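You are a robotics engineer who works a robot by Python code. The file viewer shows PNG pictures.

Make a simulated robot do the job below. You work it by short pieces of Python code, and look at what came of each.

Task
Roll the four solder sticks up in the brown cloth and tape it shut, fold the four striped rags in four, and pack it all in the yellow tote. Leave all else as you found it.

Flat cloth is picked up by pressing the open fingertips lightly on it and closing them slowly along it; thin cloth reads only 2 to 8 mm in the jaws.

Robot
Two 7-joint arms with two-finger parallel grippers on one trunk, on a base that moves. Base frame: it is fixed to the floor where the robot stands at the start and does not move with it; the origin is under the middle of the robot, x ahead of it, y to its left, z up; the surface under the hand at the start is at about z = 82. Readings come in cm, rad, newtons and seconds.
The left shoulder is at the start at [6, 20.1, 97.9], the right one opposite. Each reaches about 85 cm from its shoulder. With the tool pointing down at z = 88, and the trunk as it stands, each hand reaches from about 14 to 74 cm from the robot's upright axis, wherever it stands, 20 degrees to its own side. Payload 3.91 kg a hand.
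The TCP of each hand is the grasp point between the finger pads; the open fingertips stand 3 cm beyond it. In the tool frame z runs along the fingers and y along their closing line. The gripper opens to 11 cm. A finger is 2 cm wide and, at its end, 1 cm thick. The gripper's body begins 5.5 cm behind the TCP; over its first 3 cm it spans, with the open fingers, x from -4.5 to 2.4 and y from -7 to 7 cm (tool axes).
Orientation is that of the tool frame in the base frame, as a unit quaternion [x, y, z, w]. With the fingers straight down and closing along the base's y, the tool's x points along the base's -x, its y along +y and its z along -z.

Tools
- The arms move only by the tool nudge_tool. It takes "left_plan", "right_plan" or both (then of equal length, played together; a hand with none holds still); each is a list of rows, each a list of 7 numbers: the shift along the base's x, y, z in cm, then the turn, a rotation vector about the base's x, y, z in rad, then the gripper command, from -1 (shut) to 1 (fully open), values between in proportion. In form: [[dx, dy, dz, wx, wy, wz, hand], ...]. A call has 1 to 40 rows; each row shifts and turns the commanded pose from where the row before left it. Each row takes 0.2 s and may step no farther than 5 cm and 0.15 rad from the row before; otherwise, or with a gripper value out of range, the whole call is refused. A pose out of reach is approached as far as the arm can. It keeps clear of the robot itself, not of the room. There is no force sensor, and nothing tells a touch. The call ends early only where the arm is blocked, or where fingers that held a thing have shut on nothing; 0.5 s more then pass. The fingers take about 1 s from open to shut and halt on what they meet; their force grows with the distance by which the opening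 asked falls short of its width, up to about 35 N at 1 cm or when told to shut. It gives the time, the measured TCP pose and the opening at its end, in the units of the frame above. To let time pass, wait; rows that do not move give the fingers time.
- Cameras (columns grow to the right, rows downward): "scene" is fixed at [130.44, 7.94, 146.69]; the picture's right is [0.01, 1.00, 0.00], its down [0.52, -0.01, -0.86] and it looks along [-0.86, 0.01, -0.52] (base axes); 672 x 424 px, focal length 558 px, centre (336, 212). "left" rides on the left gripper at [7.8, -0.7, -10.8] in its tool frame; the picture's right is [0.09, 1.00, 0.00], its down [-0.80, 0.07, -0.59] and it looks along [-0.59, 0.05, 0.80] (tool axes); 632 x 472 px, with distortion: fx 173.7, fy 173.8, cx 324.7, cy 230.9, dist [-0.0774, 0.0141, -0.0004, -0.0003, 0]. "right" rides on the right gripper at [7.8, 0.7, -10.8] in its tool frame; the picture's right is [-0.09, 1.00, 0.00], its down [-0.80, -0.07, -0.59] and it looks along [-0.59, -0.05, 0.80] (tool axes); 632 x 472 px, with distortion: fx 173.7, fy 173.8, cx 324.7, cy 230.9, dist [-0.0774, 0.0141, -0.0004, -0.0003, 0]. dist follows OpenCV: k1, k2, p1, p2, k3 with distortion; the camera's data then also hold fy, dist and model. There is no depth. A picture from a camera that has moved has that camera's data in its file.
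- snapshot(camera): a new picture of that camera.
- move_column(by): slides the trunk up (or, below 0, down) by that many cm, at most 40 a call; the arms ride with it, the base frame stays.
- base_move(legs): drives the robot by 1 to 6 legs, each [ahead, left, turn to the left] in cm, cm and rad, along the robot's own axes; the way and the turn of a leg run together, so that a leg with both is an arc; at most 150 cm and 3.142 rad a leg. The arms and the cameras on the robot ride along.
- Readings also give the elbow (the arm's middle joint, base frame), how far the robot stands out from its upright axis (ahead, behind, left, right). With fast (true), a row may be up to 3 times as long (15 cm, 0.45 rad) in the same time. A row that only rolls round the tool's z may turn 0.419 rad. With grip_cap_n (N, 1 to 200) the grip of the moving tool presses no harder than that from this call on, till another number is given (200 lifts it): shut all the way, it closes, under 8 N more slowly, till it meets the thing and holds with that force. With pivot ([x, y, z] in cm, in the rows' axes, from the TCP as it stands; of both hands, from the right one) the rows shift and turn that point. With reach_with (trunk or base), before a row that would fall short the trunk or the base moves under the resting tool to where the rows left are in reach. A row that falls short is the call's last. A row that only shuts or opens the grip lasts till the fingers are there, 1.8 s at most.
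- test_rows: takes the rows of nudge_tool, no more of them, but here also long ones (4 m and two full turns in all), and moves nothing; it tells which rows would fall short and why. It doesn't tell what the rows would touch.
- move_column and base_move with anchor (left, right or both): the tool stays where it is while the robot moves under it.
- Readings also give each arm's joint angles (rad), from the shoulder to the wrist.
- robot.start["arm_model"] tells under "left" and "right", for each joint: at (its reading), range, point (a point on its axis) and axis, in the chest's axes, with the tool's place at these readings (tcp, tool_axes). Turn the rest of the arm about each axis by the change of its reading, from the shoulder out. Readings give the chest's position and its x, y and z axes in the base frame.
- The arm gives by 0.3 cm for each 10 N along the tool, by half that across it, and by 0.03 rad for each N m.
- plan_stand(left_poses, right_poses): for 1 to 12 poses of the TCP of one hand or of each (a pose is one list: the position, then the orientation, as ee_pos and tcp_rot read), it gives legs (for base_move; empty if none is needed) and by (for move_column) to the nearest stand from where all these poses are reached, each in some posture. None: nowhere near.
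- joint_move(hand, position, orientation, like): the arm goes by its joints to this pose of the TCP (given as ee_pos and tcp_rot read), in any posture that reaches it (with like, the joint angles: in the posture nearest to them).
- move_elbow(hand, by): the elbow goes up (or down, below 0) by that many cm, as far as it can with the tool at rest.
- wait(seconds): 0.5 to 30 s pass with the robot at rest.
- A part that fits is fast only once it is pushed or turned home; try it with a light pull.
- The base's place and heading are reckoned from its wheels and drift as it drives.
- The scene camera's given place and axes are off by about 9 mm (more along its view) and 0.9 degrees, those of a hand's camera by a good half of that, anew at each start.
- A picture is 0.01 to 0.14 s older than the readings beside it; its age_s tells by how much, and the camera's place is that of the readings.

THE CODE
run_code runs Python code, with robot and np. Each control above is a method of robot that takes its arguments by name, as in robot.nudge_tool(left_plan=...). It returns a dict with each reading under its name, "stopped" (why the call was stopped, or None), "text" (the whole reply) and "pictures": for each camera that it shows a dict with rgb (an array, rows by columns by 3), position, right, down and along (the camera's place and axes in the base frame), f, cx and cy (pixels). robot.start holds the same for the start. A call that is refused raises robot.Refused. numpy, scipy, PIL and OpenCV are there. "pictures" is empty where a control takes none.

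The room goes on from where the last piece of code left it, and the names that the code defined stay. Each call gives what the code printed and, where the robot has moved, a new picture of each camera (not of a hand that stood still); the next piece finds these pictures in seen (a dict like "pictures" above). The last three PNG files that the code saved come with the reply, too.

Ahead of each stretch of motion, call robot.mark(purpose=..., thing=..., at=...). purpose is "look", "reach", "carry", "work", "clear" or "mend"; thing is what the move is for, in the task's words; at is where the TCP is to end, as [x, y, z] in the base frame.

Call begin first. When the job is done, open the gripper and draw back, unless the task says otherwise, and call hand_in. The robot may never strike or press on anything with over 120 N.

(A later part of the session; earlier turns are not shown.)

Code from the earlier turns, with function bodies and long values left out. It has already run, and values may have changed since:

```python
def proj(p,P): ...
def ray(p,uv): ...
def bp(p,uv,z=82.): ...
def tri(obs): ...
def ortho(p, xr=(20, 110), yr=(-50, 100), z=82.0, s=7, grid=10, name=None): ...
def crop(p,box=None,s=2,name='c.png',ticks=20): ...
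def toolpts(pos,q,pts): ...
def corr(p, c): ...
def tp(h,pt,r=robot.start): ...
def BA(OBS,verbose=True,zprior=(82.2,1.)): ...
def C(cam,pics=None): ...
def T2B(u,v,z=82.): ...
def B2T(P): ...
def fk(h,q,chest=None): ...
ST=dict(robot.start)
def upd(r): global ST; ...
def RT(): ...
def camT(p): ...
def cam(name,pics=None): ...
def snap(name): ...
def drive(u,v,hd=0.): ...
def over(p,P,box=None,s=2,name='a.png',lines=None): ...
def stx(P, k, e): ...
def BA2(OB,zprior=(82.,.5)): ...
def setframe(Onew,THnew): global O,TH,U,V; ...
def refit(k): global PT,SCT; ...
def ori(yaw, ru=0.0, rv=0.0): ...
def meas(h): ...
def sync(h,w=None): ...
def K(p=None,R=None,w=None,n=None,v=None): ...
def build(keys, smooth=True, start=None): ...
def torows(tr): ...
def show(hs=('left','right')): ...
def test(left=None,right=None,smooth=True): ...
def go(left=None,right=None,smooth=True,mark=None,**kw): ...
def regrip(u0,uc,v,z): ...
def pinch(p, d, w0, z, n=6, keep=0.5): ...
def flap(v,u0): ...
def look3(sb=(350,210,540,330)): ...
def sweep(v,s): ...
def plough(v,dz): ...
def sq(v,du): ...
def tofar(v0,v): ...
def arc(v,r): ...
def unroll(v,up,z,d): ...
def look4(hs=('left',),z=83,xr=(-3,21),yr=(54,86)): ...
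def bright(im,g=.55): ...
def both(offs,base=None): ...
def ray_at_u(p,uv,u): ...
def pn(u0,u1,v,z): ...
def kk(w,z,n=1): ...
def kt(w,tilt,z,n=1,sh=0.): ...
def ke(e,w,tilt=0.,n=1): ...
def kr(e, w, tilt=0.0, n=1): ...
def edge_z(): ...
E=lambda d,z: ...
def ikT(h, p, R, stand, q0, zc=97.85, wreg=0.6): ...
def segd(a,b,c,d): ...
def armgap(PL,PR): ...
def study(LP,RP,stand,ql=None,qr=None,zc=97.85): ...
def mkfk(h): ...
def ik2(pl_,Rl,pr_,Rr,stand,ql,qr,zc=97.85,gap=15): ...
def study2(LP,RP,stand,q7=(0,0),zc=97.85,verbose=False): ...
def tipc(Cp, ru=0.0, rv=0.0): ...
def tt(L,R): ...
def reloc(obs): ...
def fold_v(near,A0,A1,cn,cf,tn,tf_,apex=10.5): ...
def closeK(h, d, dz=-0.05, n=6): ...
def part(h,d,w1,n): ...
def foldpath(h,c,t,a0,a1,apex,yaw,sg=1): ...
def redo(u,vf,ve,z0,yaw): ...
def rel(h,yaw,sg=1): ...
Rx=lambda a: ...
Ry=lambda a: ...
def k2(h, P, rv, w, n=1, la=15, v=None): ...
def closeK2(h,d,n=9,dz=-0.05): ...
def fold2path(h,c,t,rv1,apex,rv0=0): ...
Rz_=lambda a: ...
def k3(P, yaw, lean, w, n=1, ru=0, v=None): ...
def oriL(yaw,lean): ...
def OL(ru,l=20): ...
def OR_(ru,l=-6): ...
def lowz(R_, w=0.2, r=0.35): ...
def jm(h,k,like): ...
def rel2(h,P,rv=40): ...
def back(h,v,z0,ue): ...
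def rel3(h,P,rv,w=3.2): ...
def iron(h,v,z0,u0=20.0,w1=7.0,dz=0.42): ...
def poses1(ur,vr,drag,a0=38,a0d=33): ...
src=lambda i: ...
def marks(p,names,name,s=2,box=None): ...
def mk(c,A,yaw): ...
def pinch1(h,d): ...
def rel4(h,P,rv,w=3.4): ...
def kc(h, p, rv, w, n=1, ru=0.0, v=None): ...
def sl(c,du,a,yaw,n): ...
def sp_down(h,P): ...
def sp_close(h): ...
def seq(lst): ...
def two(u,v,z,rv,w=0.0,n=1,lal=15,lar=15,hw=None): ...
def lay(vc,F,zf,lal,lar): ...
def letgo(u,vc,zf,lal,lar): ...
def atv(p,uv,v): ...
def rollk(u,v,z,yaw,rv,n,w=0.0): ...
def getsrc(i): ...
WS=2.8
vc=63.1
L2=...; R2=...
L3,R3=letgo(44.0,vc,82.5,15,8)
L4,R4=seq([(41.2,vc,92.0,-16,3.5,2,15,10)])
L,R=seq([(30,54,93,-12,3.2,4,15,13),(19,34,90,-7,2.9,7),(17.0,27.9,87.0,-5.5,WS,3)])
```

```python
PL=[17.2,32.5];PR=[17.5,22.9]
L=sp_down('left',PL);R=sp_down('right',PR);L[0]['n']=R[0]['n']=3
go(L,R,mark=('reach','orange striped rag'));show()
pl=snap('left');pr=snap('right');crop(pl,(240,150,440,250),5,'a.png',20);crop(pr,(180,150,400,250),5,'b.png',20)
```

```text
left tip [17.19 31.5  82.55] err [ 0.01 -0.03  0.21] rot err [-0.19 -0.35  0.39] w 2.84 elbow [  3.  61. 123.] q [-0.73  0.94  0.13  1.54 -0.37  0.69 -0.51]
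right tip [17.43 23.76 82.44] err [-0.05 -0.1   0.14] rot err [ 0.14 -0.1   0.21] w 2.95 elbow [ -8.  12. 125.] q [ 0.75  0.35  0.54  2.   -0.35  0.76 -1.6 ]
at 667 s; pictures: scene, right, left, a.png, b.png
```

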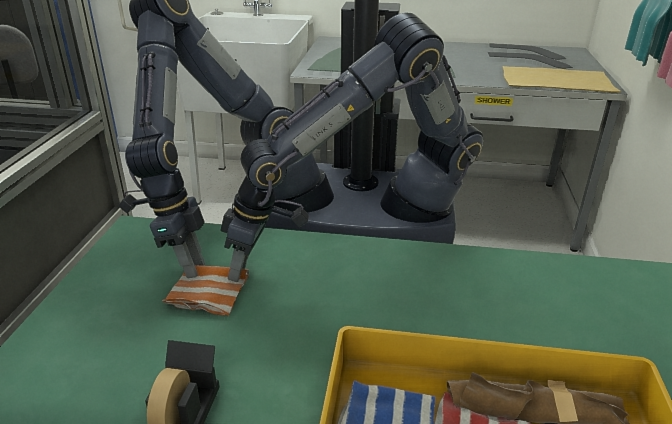

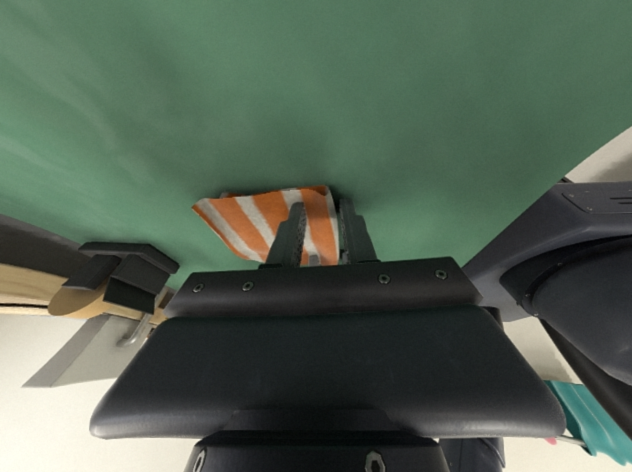

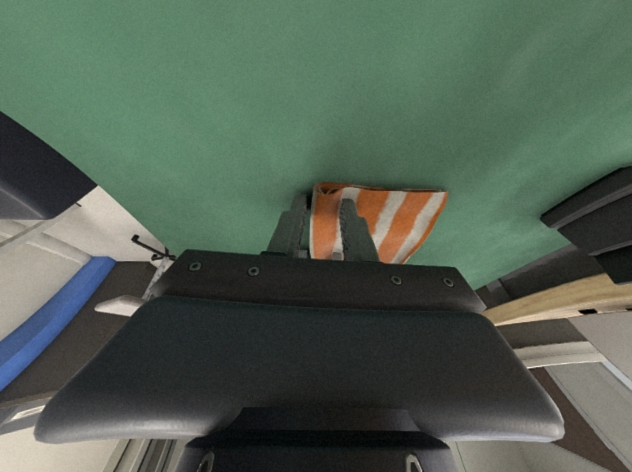

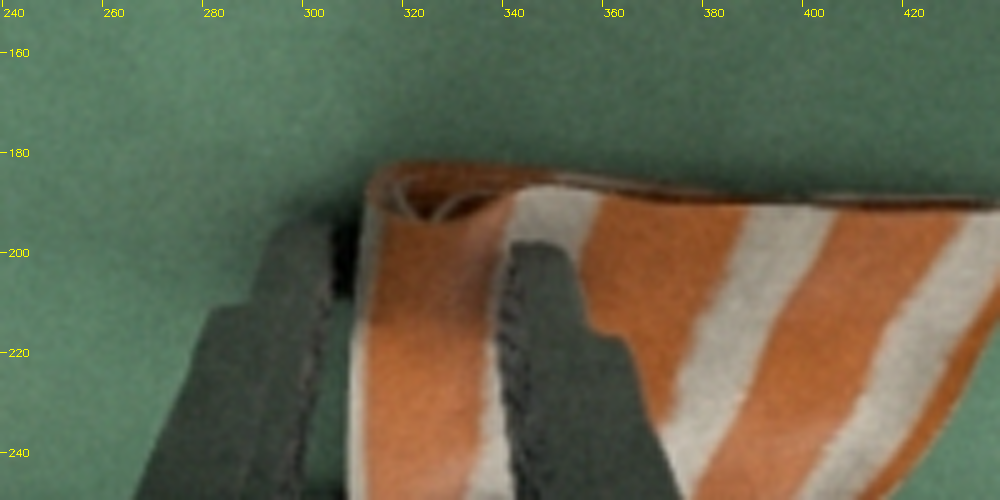

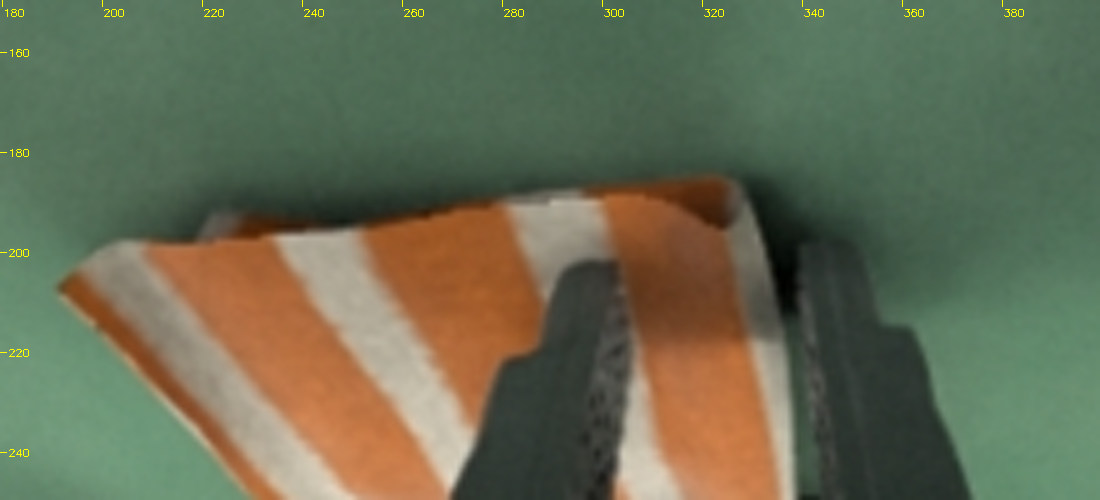

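```python
go(sp_close('left'),sp_close('right'),smooth=False,mark=('reach','orange striped rag'));show()
HW=(32.5-22.9)/2;vc=63.1
L,R=seq([(19.9,27.7,85.5,-7,0,3),(23,30,94,-14,0,4),(26,45,101.5,-22,0,7),(37,60,103.5,-30,0,7),(48.5,vc,101,-35,0,4)])
if min(ST['left_gripper_width'],ST['right_gripper_width'])>0.25 and test(L,R):
    go(L,R,mark=('carry','orange striped rag'));show()
    pl=snap('left');pr=snap('right');ps=snap('scene')
    crop(pl,(200,80,420,270),5,'a.png',20);crop(pr,(220,80,440,270),5,'b.png',20);crop(ps,(310,300,480,424),7,'c.png',10)
```

```text
left tip [18.09 31.34 82.69] err [-0.18 -0.19  0.23] rot err [-0.05  0.14  0.25] w 0.92 elbow [  4.  61. 122.] q [-0.71  0.96  0.14  1.5  -0.36  0.72 -0.53]
right tip [18.45 23.62 82.79] err [-0.13 -0.25  0.37] rot err [ 0.21 -0.02  0.22] w 0.67 elbow [ -8.  12. 125.] q [ 0.73  0.37  0.54  1.95 -0.35  0.79 -1.59]
25 rows: every row is in reach
left tip [ 48.41  66.98 101.29] err [0.05 0.05 0.05] rot err [-0.18 -0.03 -0.28] w 0.4 elbow [  4.  79. 122.] q [-0.04  0.7   0.15  1.01 -0.25  0.86 -1.54]
right tip [ 48.3   59.33 101.28] err [-0.06  0.07  0.1 ] rot err [ 0.12 -0.03  0.35] w 0.34 elbow [ 11.  33. 116.] q [-0.3   1.05  0.58  0.72 -0.95  1.04 -0.93]
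at 675 s; pictures: scene, right, left, a.png, b.png, c.png
```

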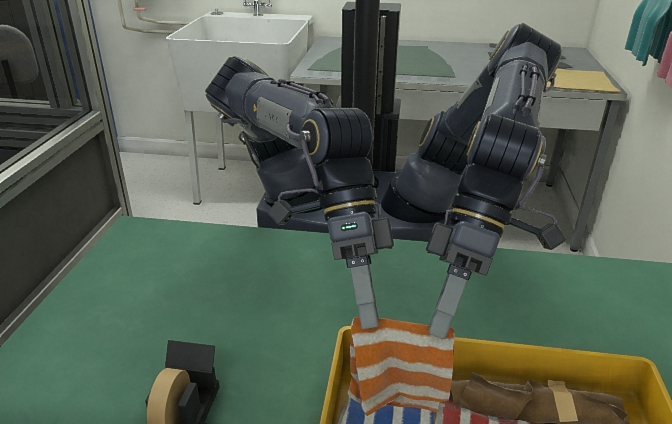

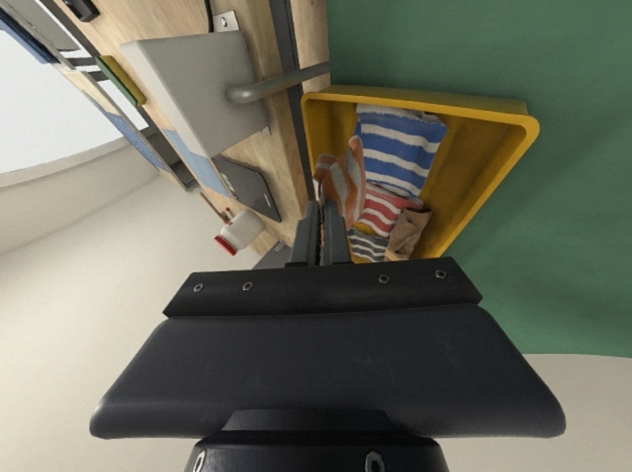

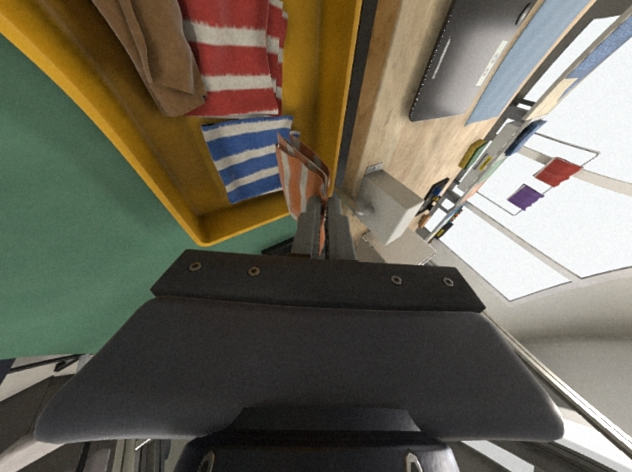

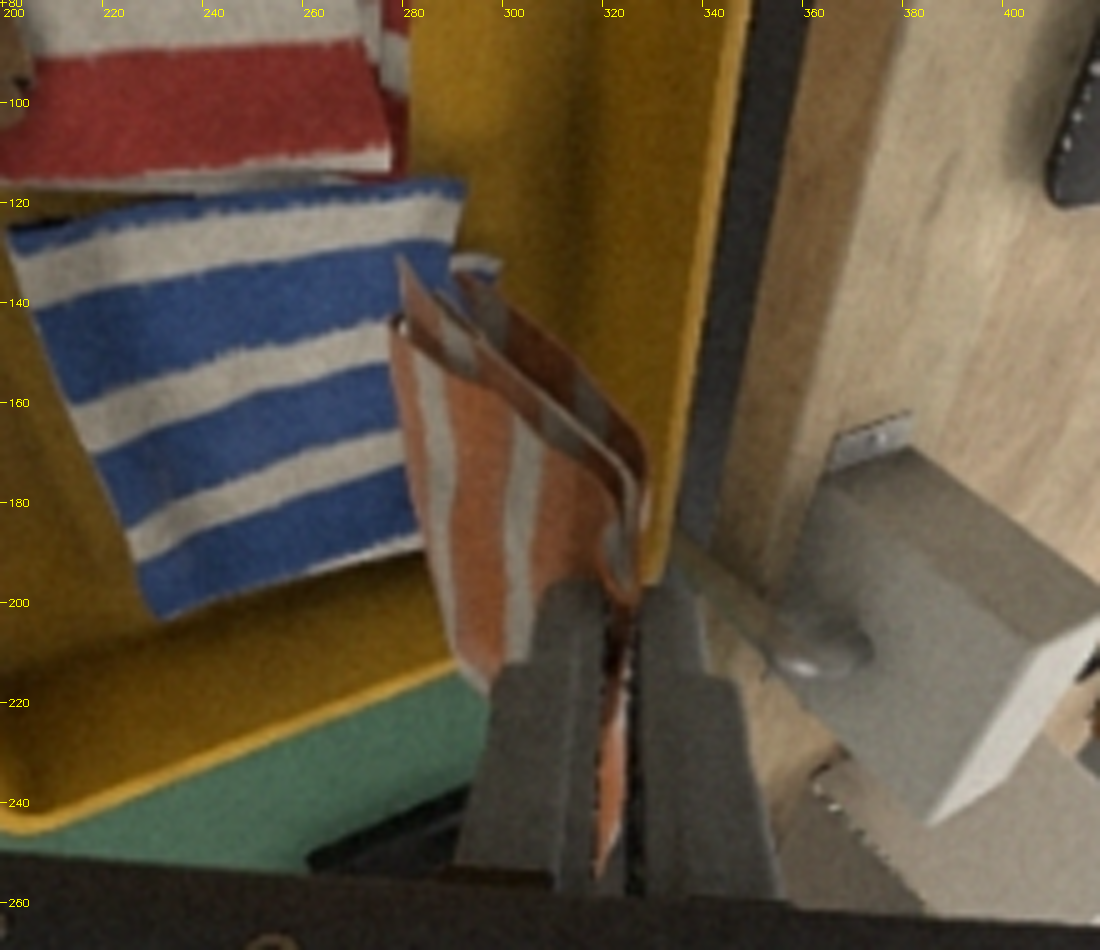

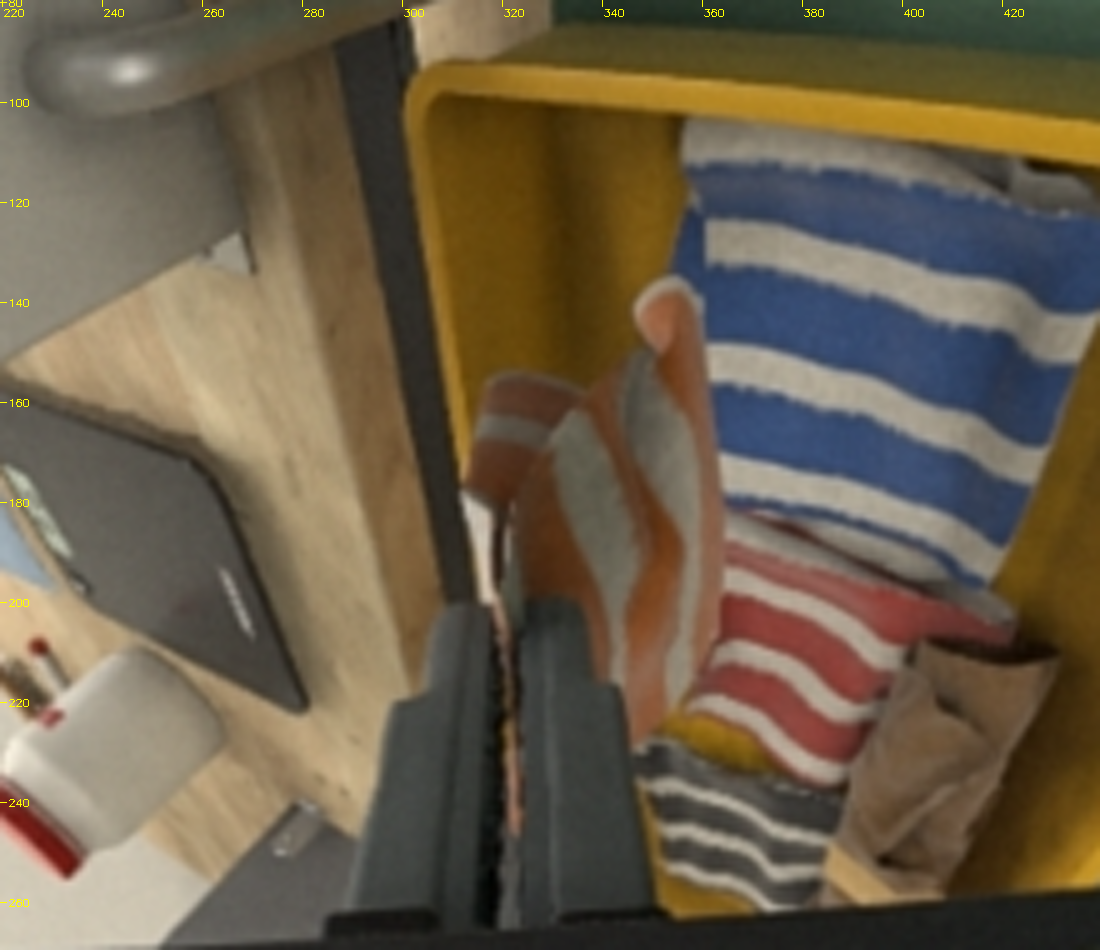

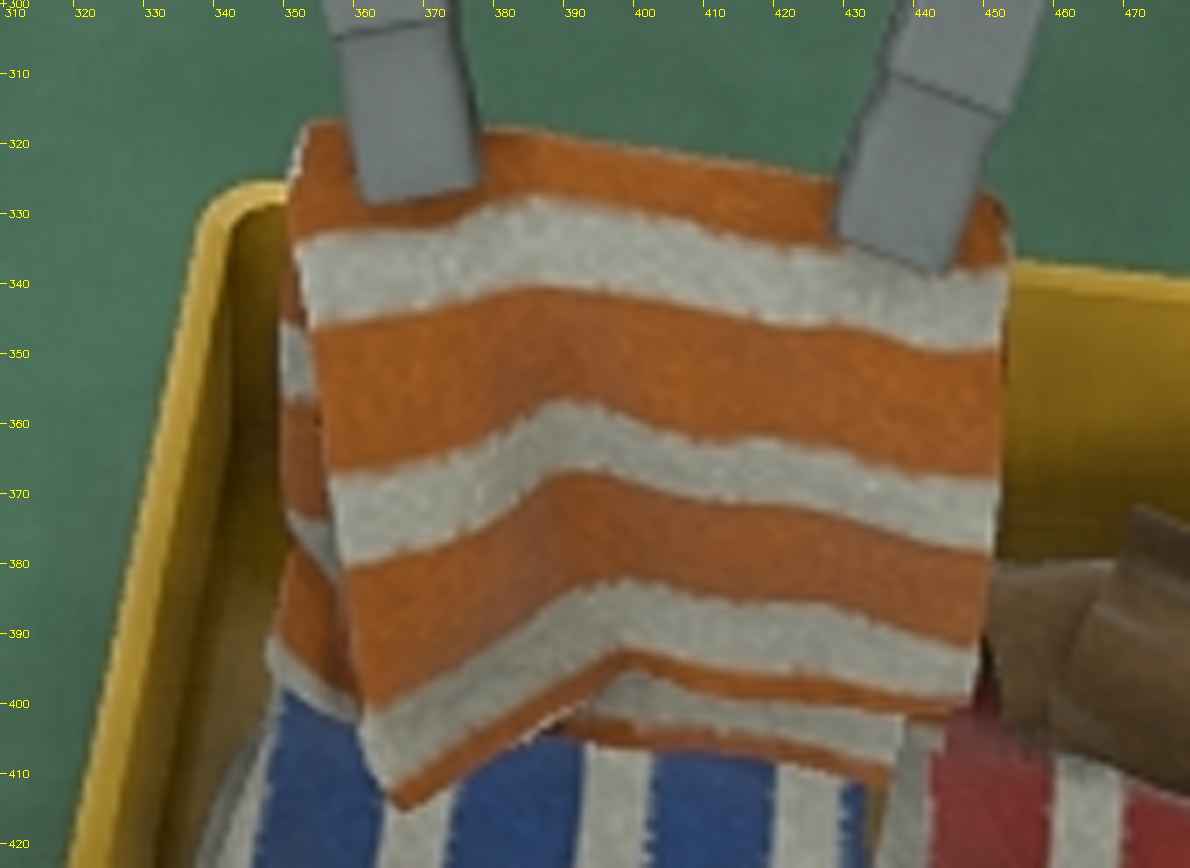

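```python
print('top left',tri([(ps,(449,402)),(pl,(291,134))]))
print('3rd left',tri([(ps,(445,404)),(pl,(279.5,130.5))]))
print('bottom left',tri([(ps,(436,412)),(pl,(277.5,144))]))
for uv in [(335,158),(324,154),(350,136),(348,150)]:
    print(uv,'top right',tri([(ps,(367,415)),(pr,uv)]),'bottom right',tri([(ps,(348,394)),(pr,uv)]))
```

```text
top left (array([50.24, 69.59, 91.89]), [array([-1.8, -1.2]), array([ 0.5, -2.5])])
3rd left (array([49.47, 69.41, 90.46]), [array([-0.7, -0.4]), array([ 0.2, -0.9])])
bottom left (array([49.63, 67.95, 89.4 ]), [array([-4.2, -3.1]), array([ 1. , -5.4])])
(335, 158) top right (array([53.2 , 60.24, 91.34]), [array([ 2.2, -1. ]), array([-0.5, -2.2])]) bottom right (array([51.92, 58.21, 93.56]), [array([ 6.3, -3. ]), array([-1.8, -7.5])])
(324, 154) top right (array([54.21, 59.92, 92.24]), [array([-1. ,  0.4]), array([0.2, 1. ])]) bottom right (array([52.82, 57.98, 94.3 ]), [array([ 3.6, -1.5]), array([-1.1, -4.2])])
(350, 136) top right (array([51.97, 59.18, 89.06]), [array([-6. ,  2.2]), array([1.1, 6.5])]) bottom right (array([50.82, 57.25, 91.58]), [array([-0.7,  0.2]), array([0.2, 0.8])])
(348, 150) top right (array([52.06, 59.93, 89.71]), [array([ 0., -0.]), array([-0. , -0.1])]) bottom right (array([50.9 , 57.9 , 92.19]), [array([ 4.5, -2. ]), array([-1.2, -5.5])])
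at 675 s; pictures: none, as the robot has not moved
```

```python
vc=63.1
L2,R2=seq([(51.3,vc,94.8,-37,0,4,15,11),(48.7,vc,92.8,-34,0,3,15,8),(45.7,vc,89.9,-29,0,3,15,8),(44.2,vc,86.9,-21,0,3,15,8),(43.8,vc,84.4,-12,0,3,15,8)])
if test(L2,R2):
    go(L2,R2,mark=('carry','orange striped rag'));show()
    pl=snap('left');pr=snap('right');ps=snap('scene')
    crop(pl,(260,140,480,290),5,'a.png',20);crop(pr,(170,140,390,290),5,'b.png',20);crop(ps,(310,335,480,424),6,'c.png',20)
```

```text
16 rows: every row is in reach
left tip [43.72 66.91 84.9 ] err [-0.02 -0.03  0.22] rot err [-0.02 -0.24 -0.2 ] w 0.4 elbow [  9.  79. 117.] q [ 0.02  0.92  0.1   1.02 -0.19  1.01 -1.52]
right tip [43.79 59.28 84.7 ] err [ 0.01 -0.01  0.19] rot err [ 0.2  -0.16  0.12] w 0.34 elbow [ 14.  37. 110.] q [-0.3   1.3   0.53  0.63 -0.83  1.25 -0.92]
at 680 s; pictures: scene, right, left, a.png, b.png, c.png
```

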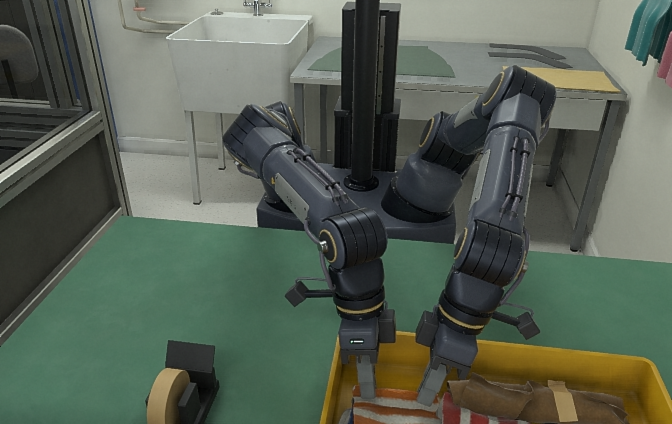

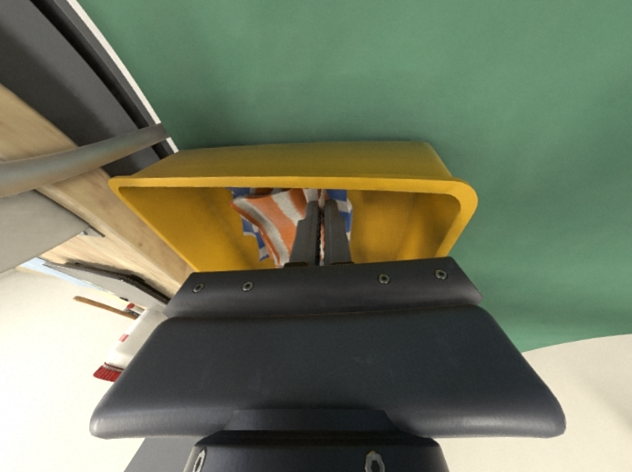

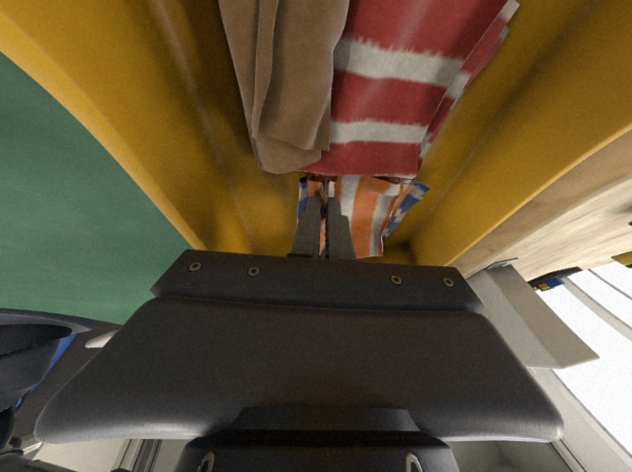

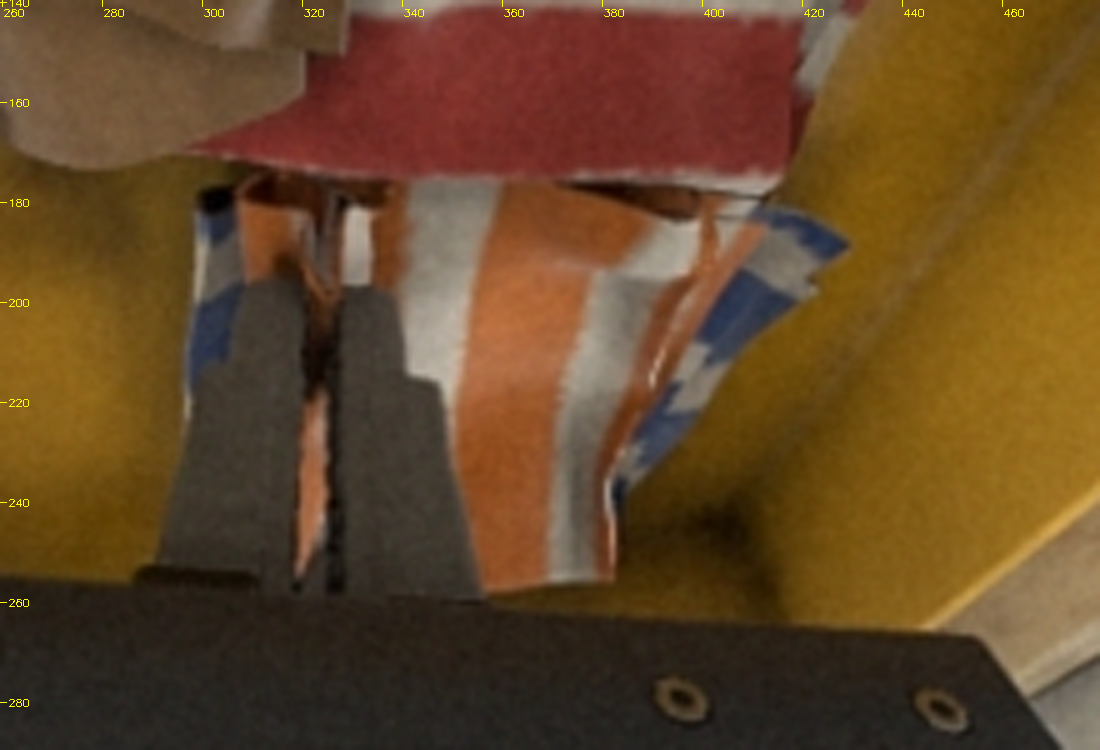

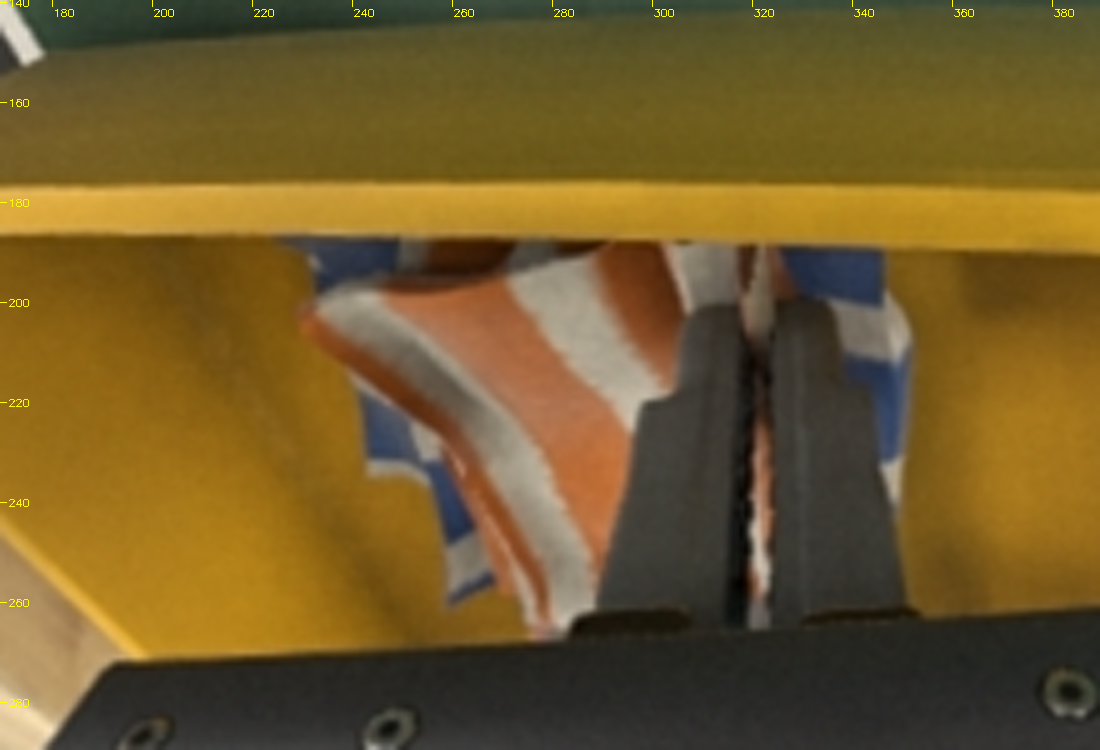

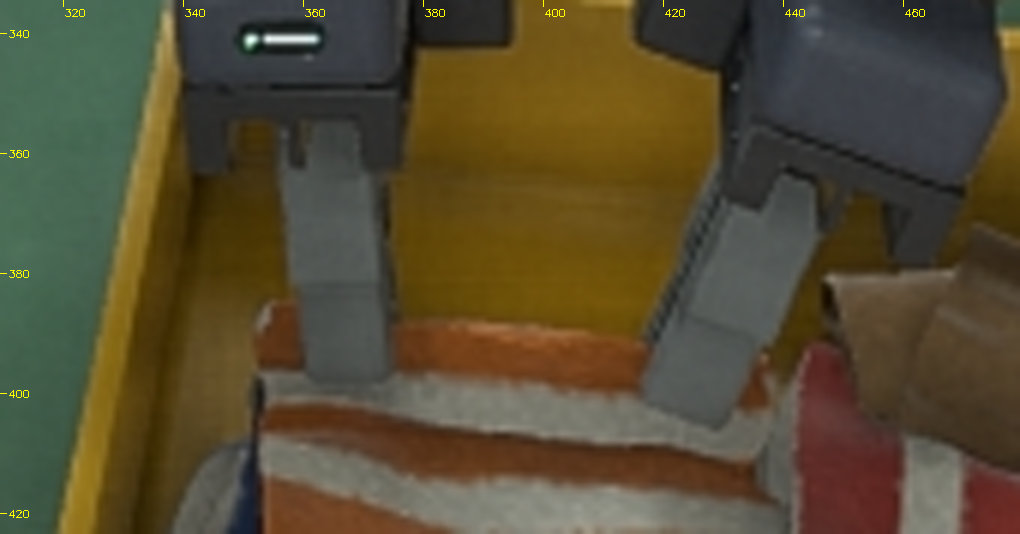

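```python
L3,R3=seq([(43.3,vc,85.1,-11,0,2,15,8),(42.5,vc,85.0,-9,0,2,15,8)])
L4,R4=seq([(41.2,vc,85.15,-9,3.0,4,15,8),(41.2,vc,85.15,-9,3.0,1,15,8),(41.2,vc,89,-13,3.2,3,15,8),(41.0,vc,93,-16,3.5,2,15,10)])
if test(L3+L4,R3+R4,False):
    go(L3,R3,mark=('carry','orange striped rag'))
    pl=snap('left');crop(pl,(260,140,480,290),5,'c.png',20)
    go(L4,R4,smooth=False,mark=('clear','orange striped rag'));show()
    pl=snap('left');pr=snap('right');ps=snap('scene')
    crop(pl,(260,110,440,250),6,'a.png',20);crop(pr,(210,110,410,260),6,'b.png',20)
```

```text
14 rows: every row is in reach
left tip [40.97 66.87 93.4 ] err [ 0.04 -0.06  0.12] rot err [-0.03 -0.29  0.3 ] w 3.58 elbow [  5.  79. 122.] q [-0.03  0.7   0.11  1.16 -0.2   1.03 -1.48]
right tip [40.94 59.13 93.19] err [-0.01 -0.16  0.05] rot err [0.1  0.16 0.27] w 3.53 elbow [ 12.  34. 116.] q [-0.29  1.08  0.57  0.83 -0.84  1.25 -0.83]
at 684 s; pictures: scene, right, left, c.png, a.png, b.png
```

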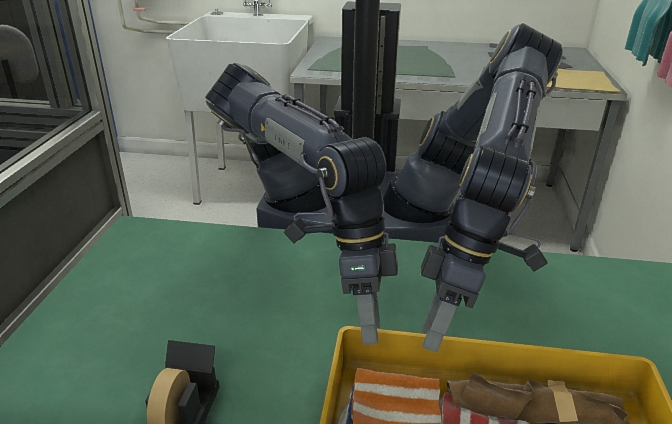

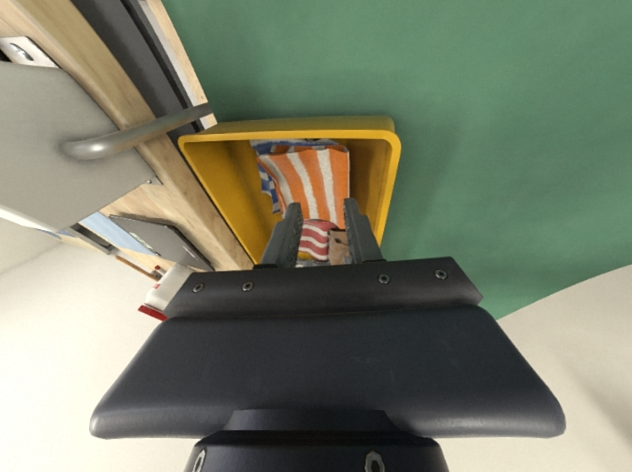

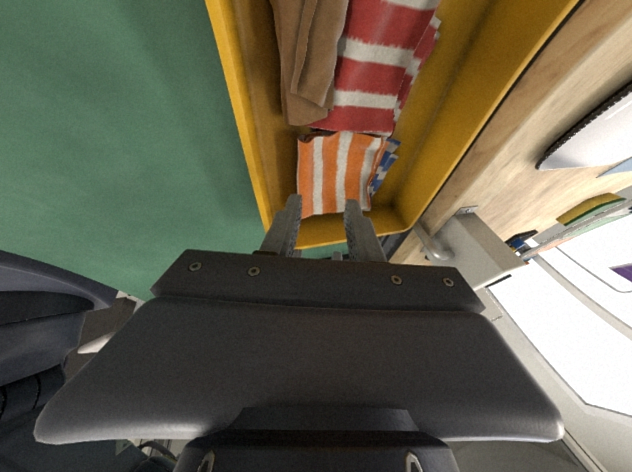

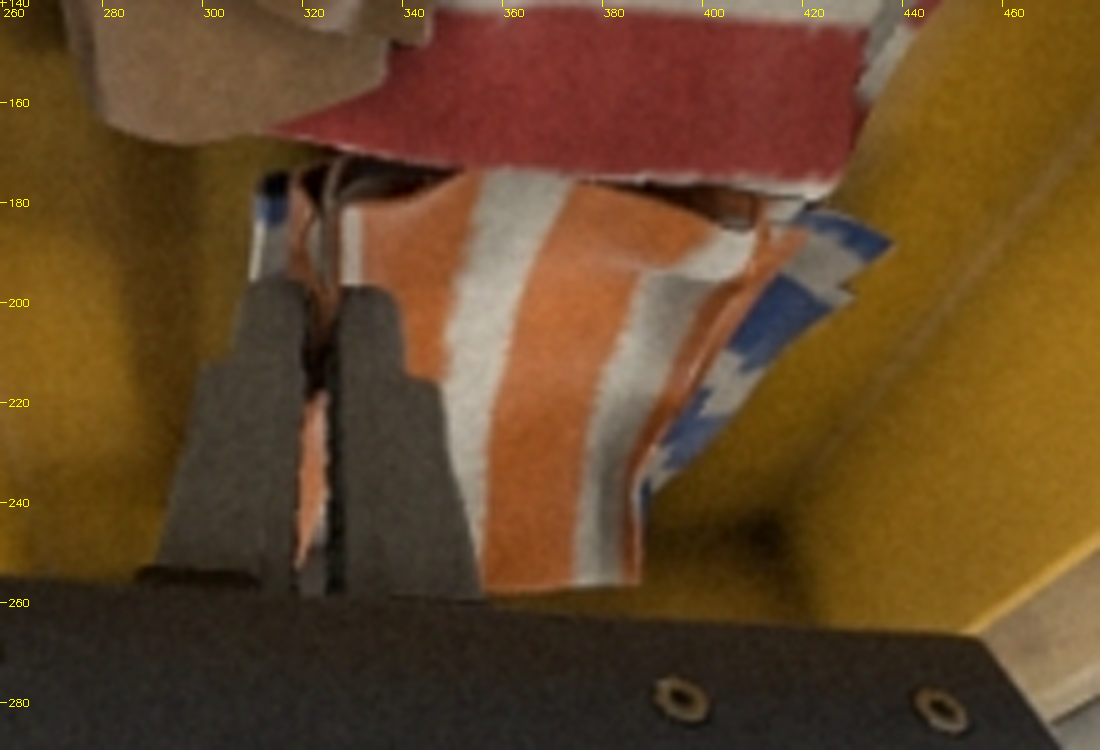

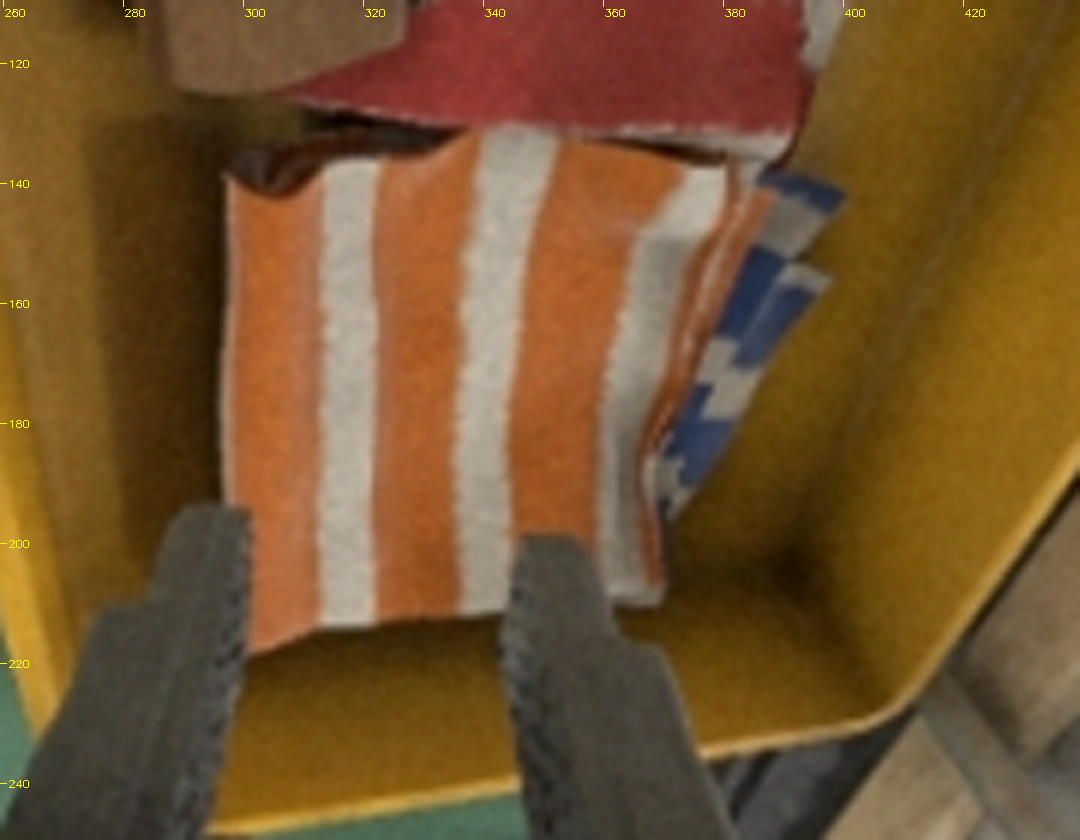

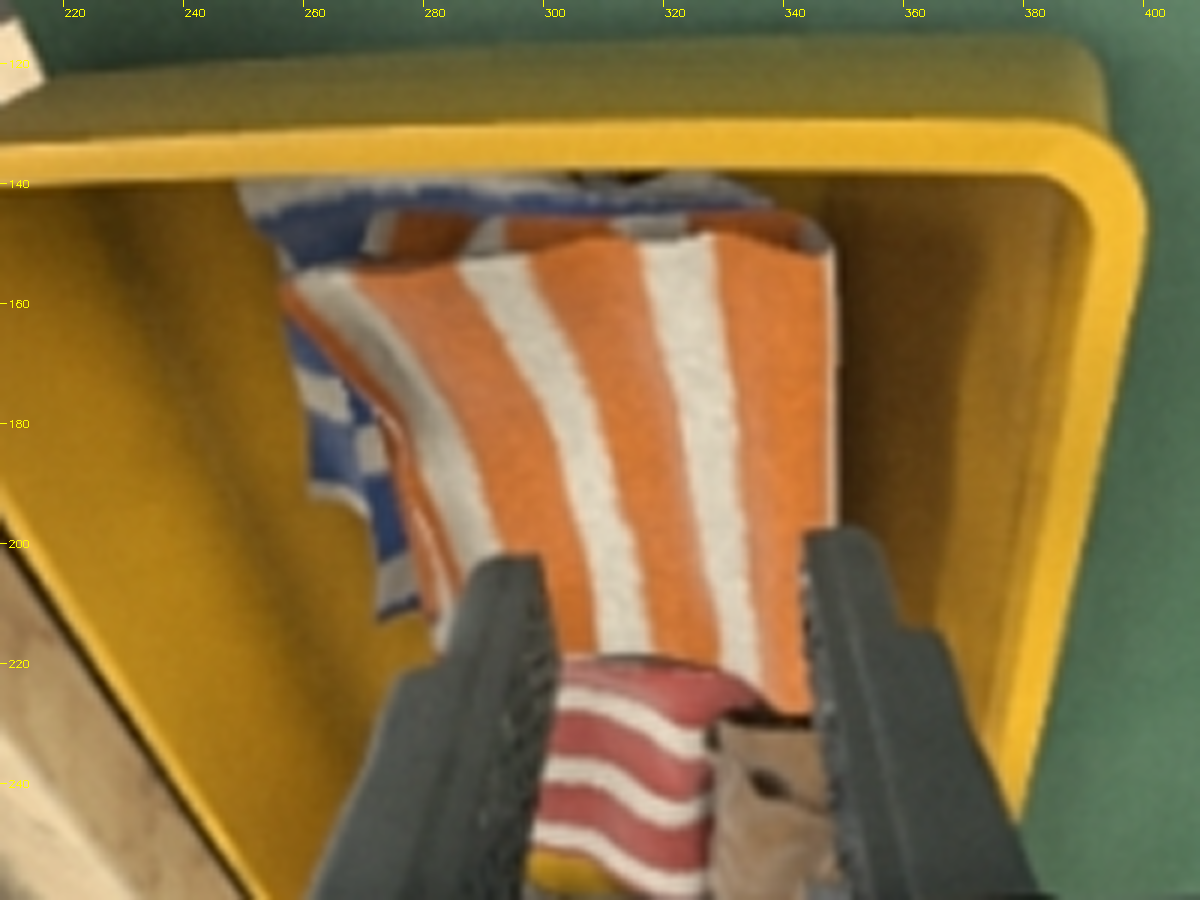

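```python
acc=[snap('scene')['rgb'].astype(float) for _ in range(8)]
ps2=dict(ps);ps2['rgb']=np.clip(np.mean(acc,0)*1.5,0,255).astype(np.uint8)
crop(ps2,(505,365,635,424),10,'a.png',10)
crop(ps2,(330,355,540,424),6,'b.png',10)
acc=[snap('left')['rgb'].astype(float) for _ in range(8)]
pl2=dict(pl);pl2['rgb']=np.clip(np.mean(acc,0)*1.3,0,255).astype(np.uint8)
crop(pl2,(220,0,460,150),5,'c.png',20)
print('orange top right hem corner',tri([(pl,(369,210)),(pr,(256.5,157.5))]))
print('orange spine right',tri([(pl,(300,218)),(pr,(347.5,151)),(ps,(357,368))]))
print('orange spine left',tri([(pl,(297,139)),(ps,(440,379))]))
```

```text
orange top right hem corner (array([51.61, 57.8 , 85.97]), [array([-0.5, -0.2]), array([-0.6,  0.2])])
orange spine right (array([40.17, 57.25, 85.21]), [array([-0.4, -1. ]), array([-0.9,  1.1]), array([-1.3, -0.7])])
orange spine left (array([40.19, 69.37, 85.  ]), [array([ 0.8, -2.2]), array([-1.4, -1. ])])
at 684 s; pictures: a.png, b.png, c.png
```

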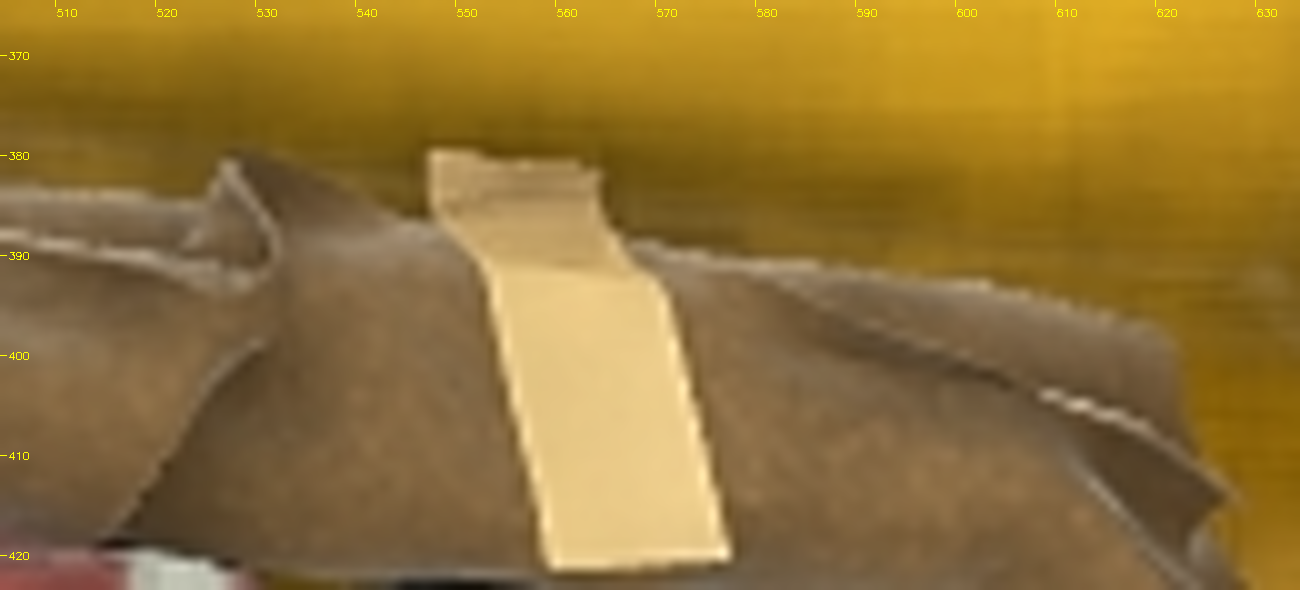

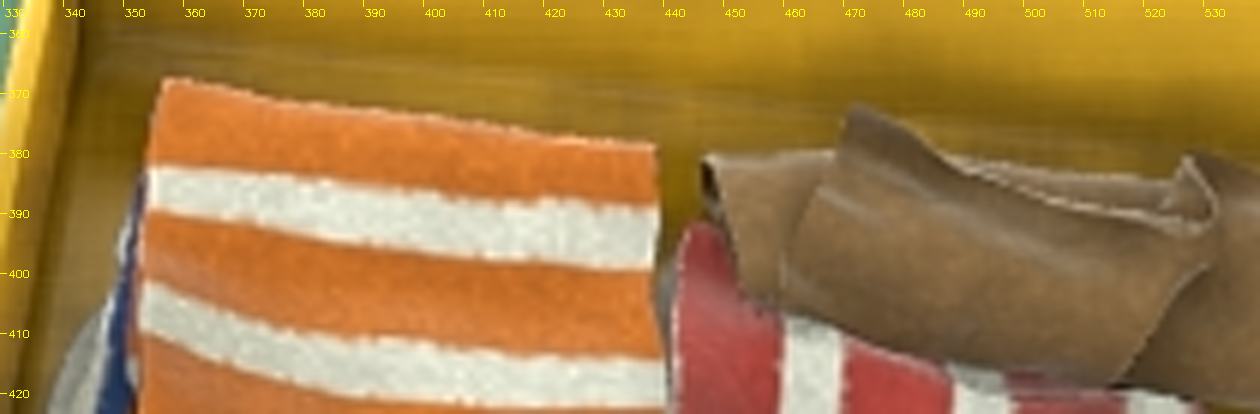

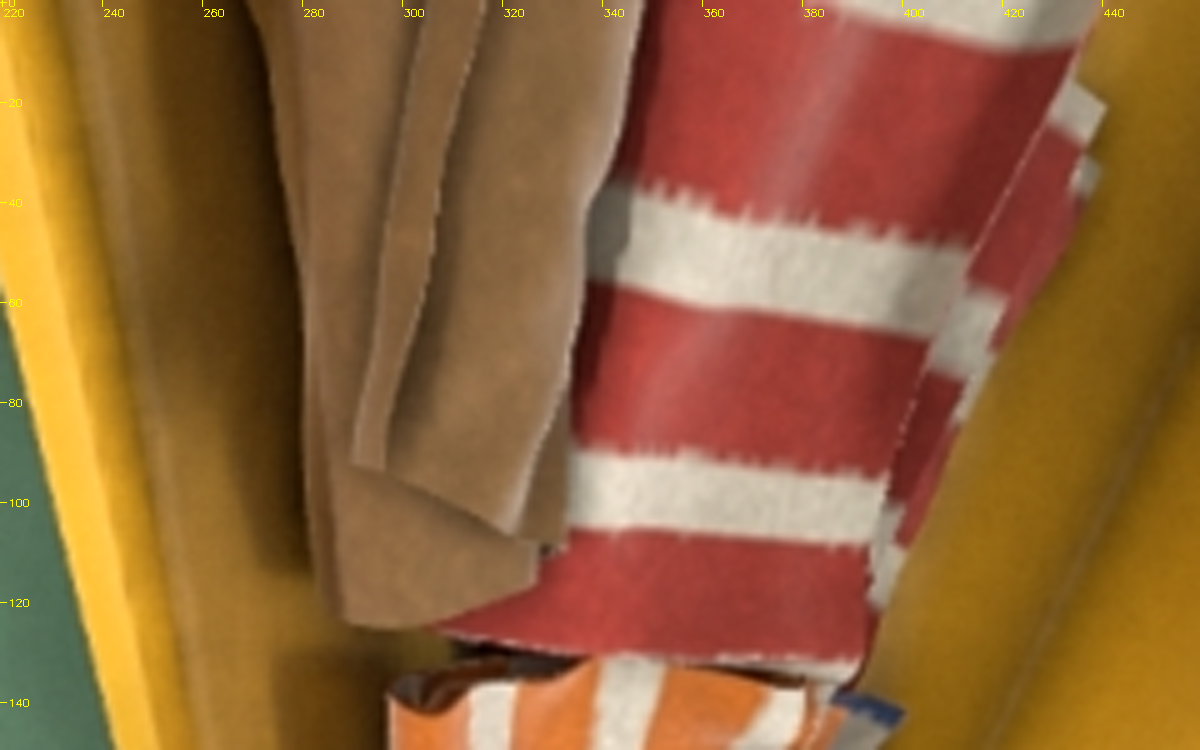

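```python
L=[k2('left',[39.5,75,92.5],-9,5,3,23),k2('left',[38.0,80.3,90.2],-5,6.5,4,30)]
R=[k2('right',[33,52,97],-14,7,3,10),k2('right',[16,38,101],-8,11,7,10)]
if test(L,R):
    go(L,R,mark=('look','the taped roll','left'));show()
    acc=[snap('left') for _ in range(6)];pl=acc[0]
    pl2=dict(pl);pl2['rgb']=np.clip(np.mean([a['rgb'].astype(float) for a in acc],0)*1.3,0,255).astype(np.uint8)
    c=proj(pl,np.array([40.5,86,85.]));print(c)
    cx,cy=int(np.ravel(c)[0]),int(np.ravel(c)[1])
    crop(pl2,(cx-60,max(cy-50,0),cx+70,cy+60),9,'a.png',10)
    crop(pl2,(240,0,500,240),5,'b.png',20)
```

```text
11 rows: every row is in reach
left tip [37.98 79.36 90.8 ] err [ 0.03 -0.07  0.1 ] rot err [ 0.17 -0.18  0.22] w 6.59 elbow [  5.  87. 117.] q [ 0.35  0.81  0.22  0.91  0.02  1.4  -1.82]
right tip [ 15.89  38.82 101.24] err [-0.09 -0.17  0.07] rot err [ 0.02  0.23 -0.21] w 11.0 elbow [-14.  18. 129.] q [ 0.31  0.1   0.77  1.83 -0.31  1.21 -1.03]
[361.52  88.64]
at 687 s; pictures: scene, right, left, a.png, b.png
```

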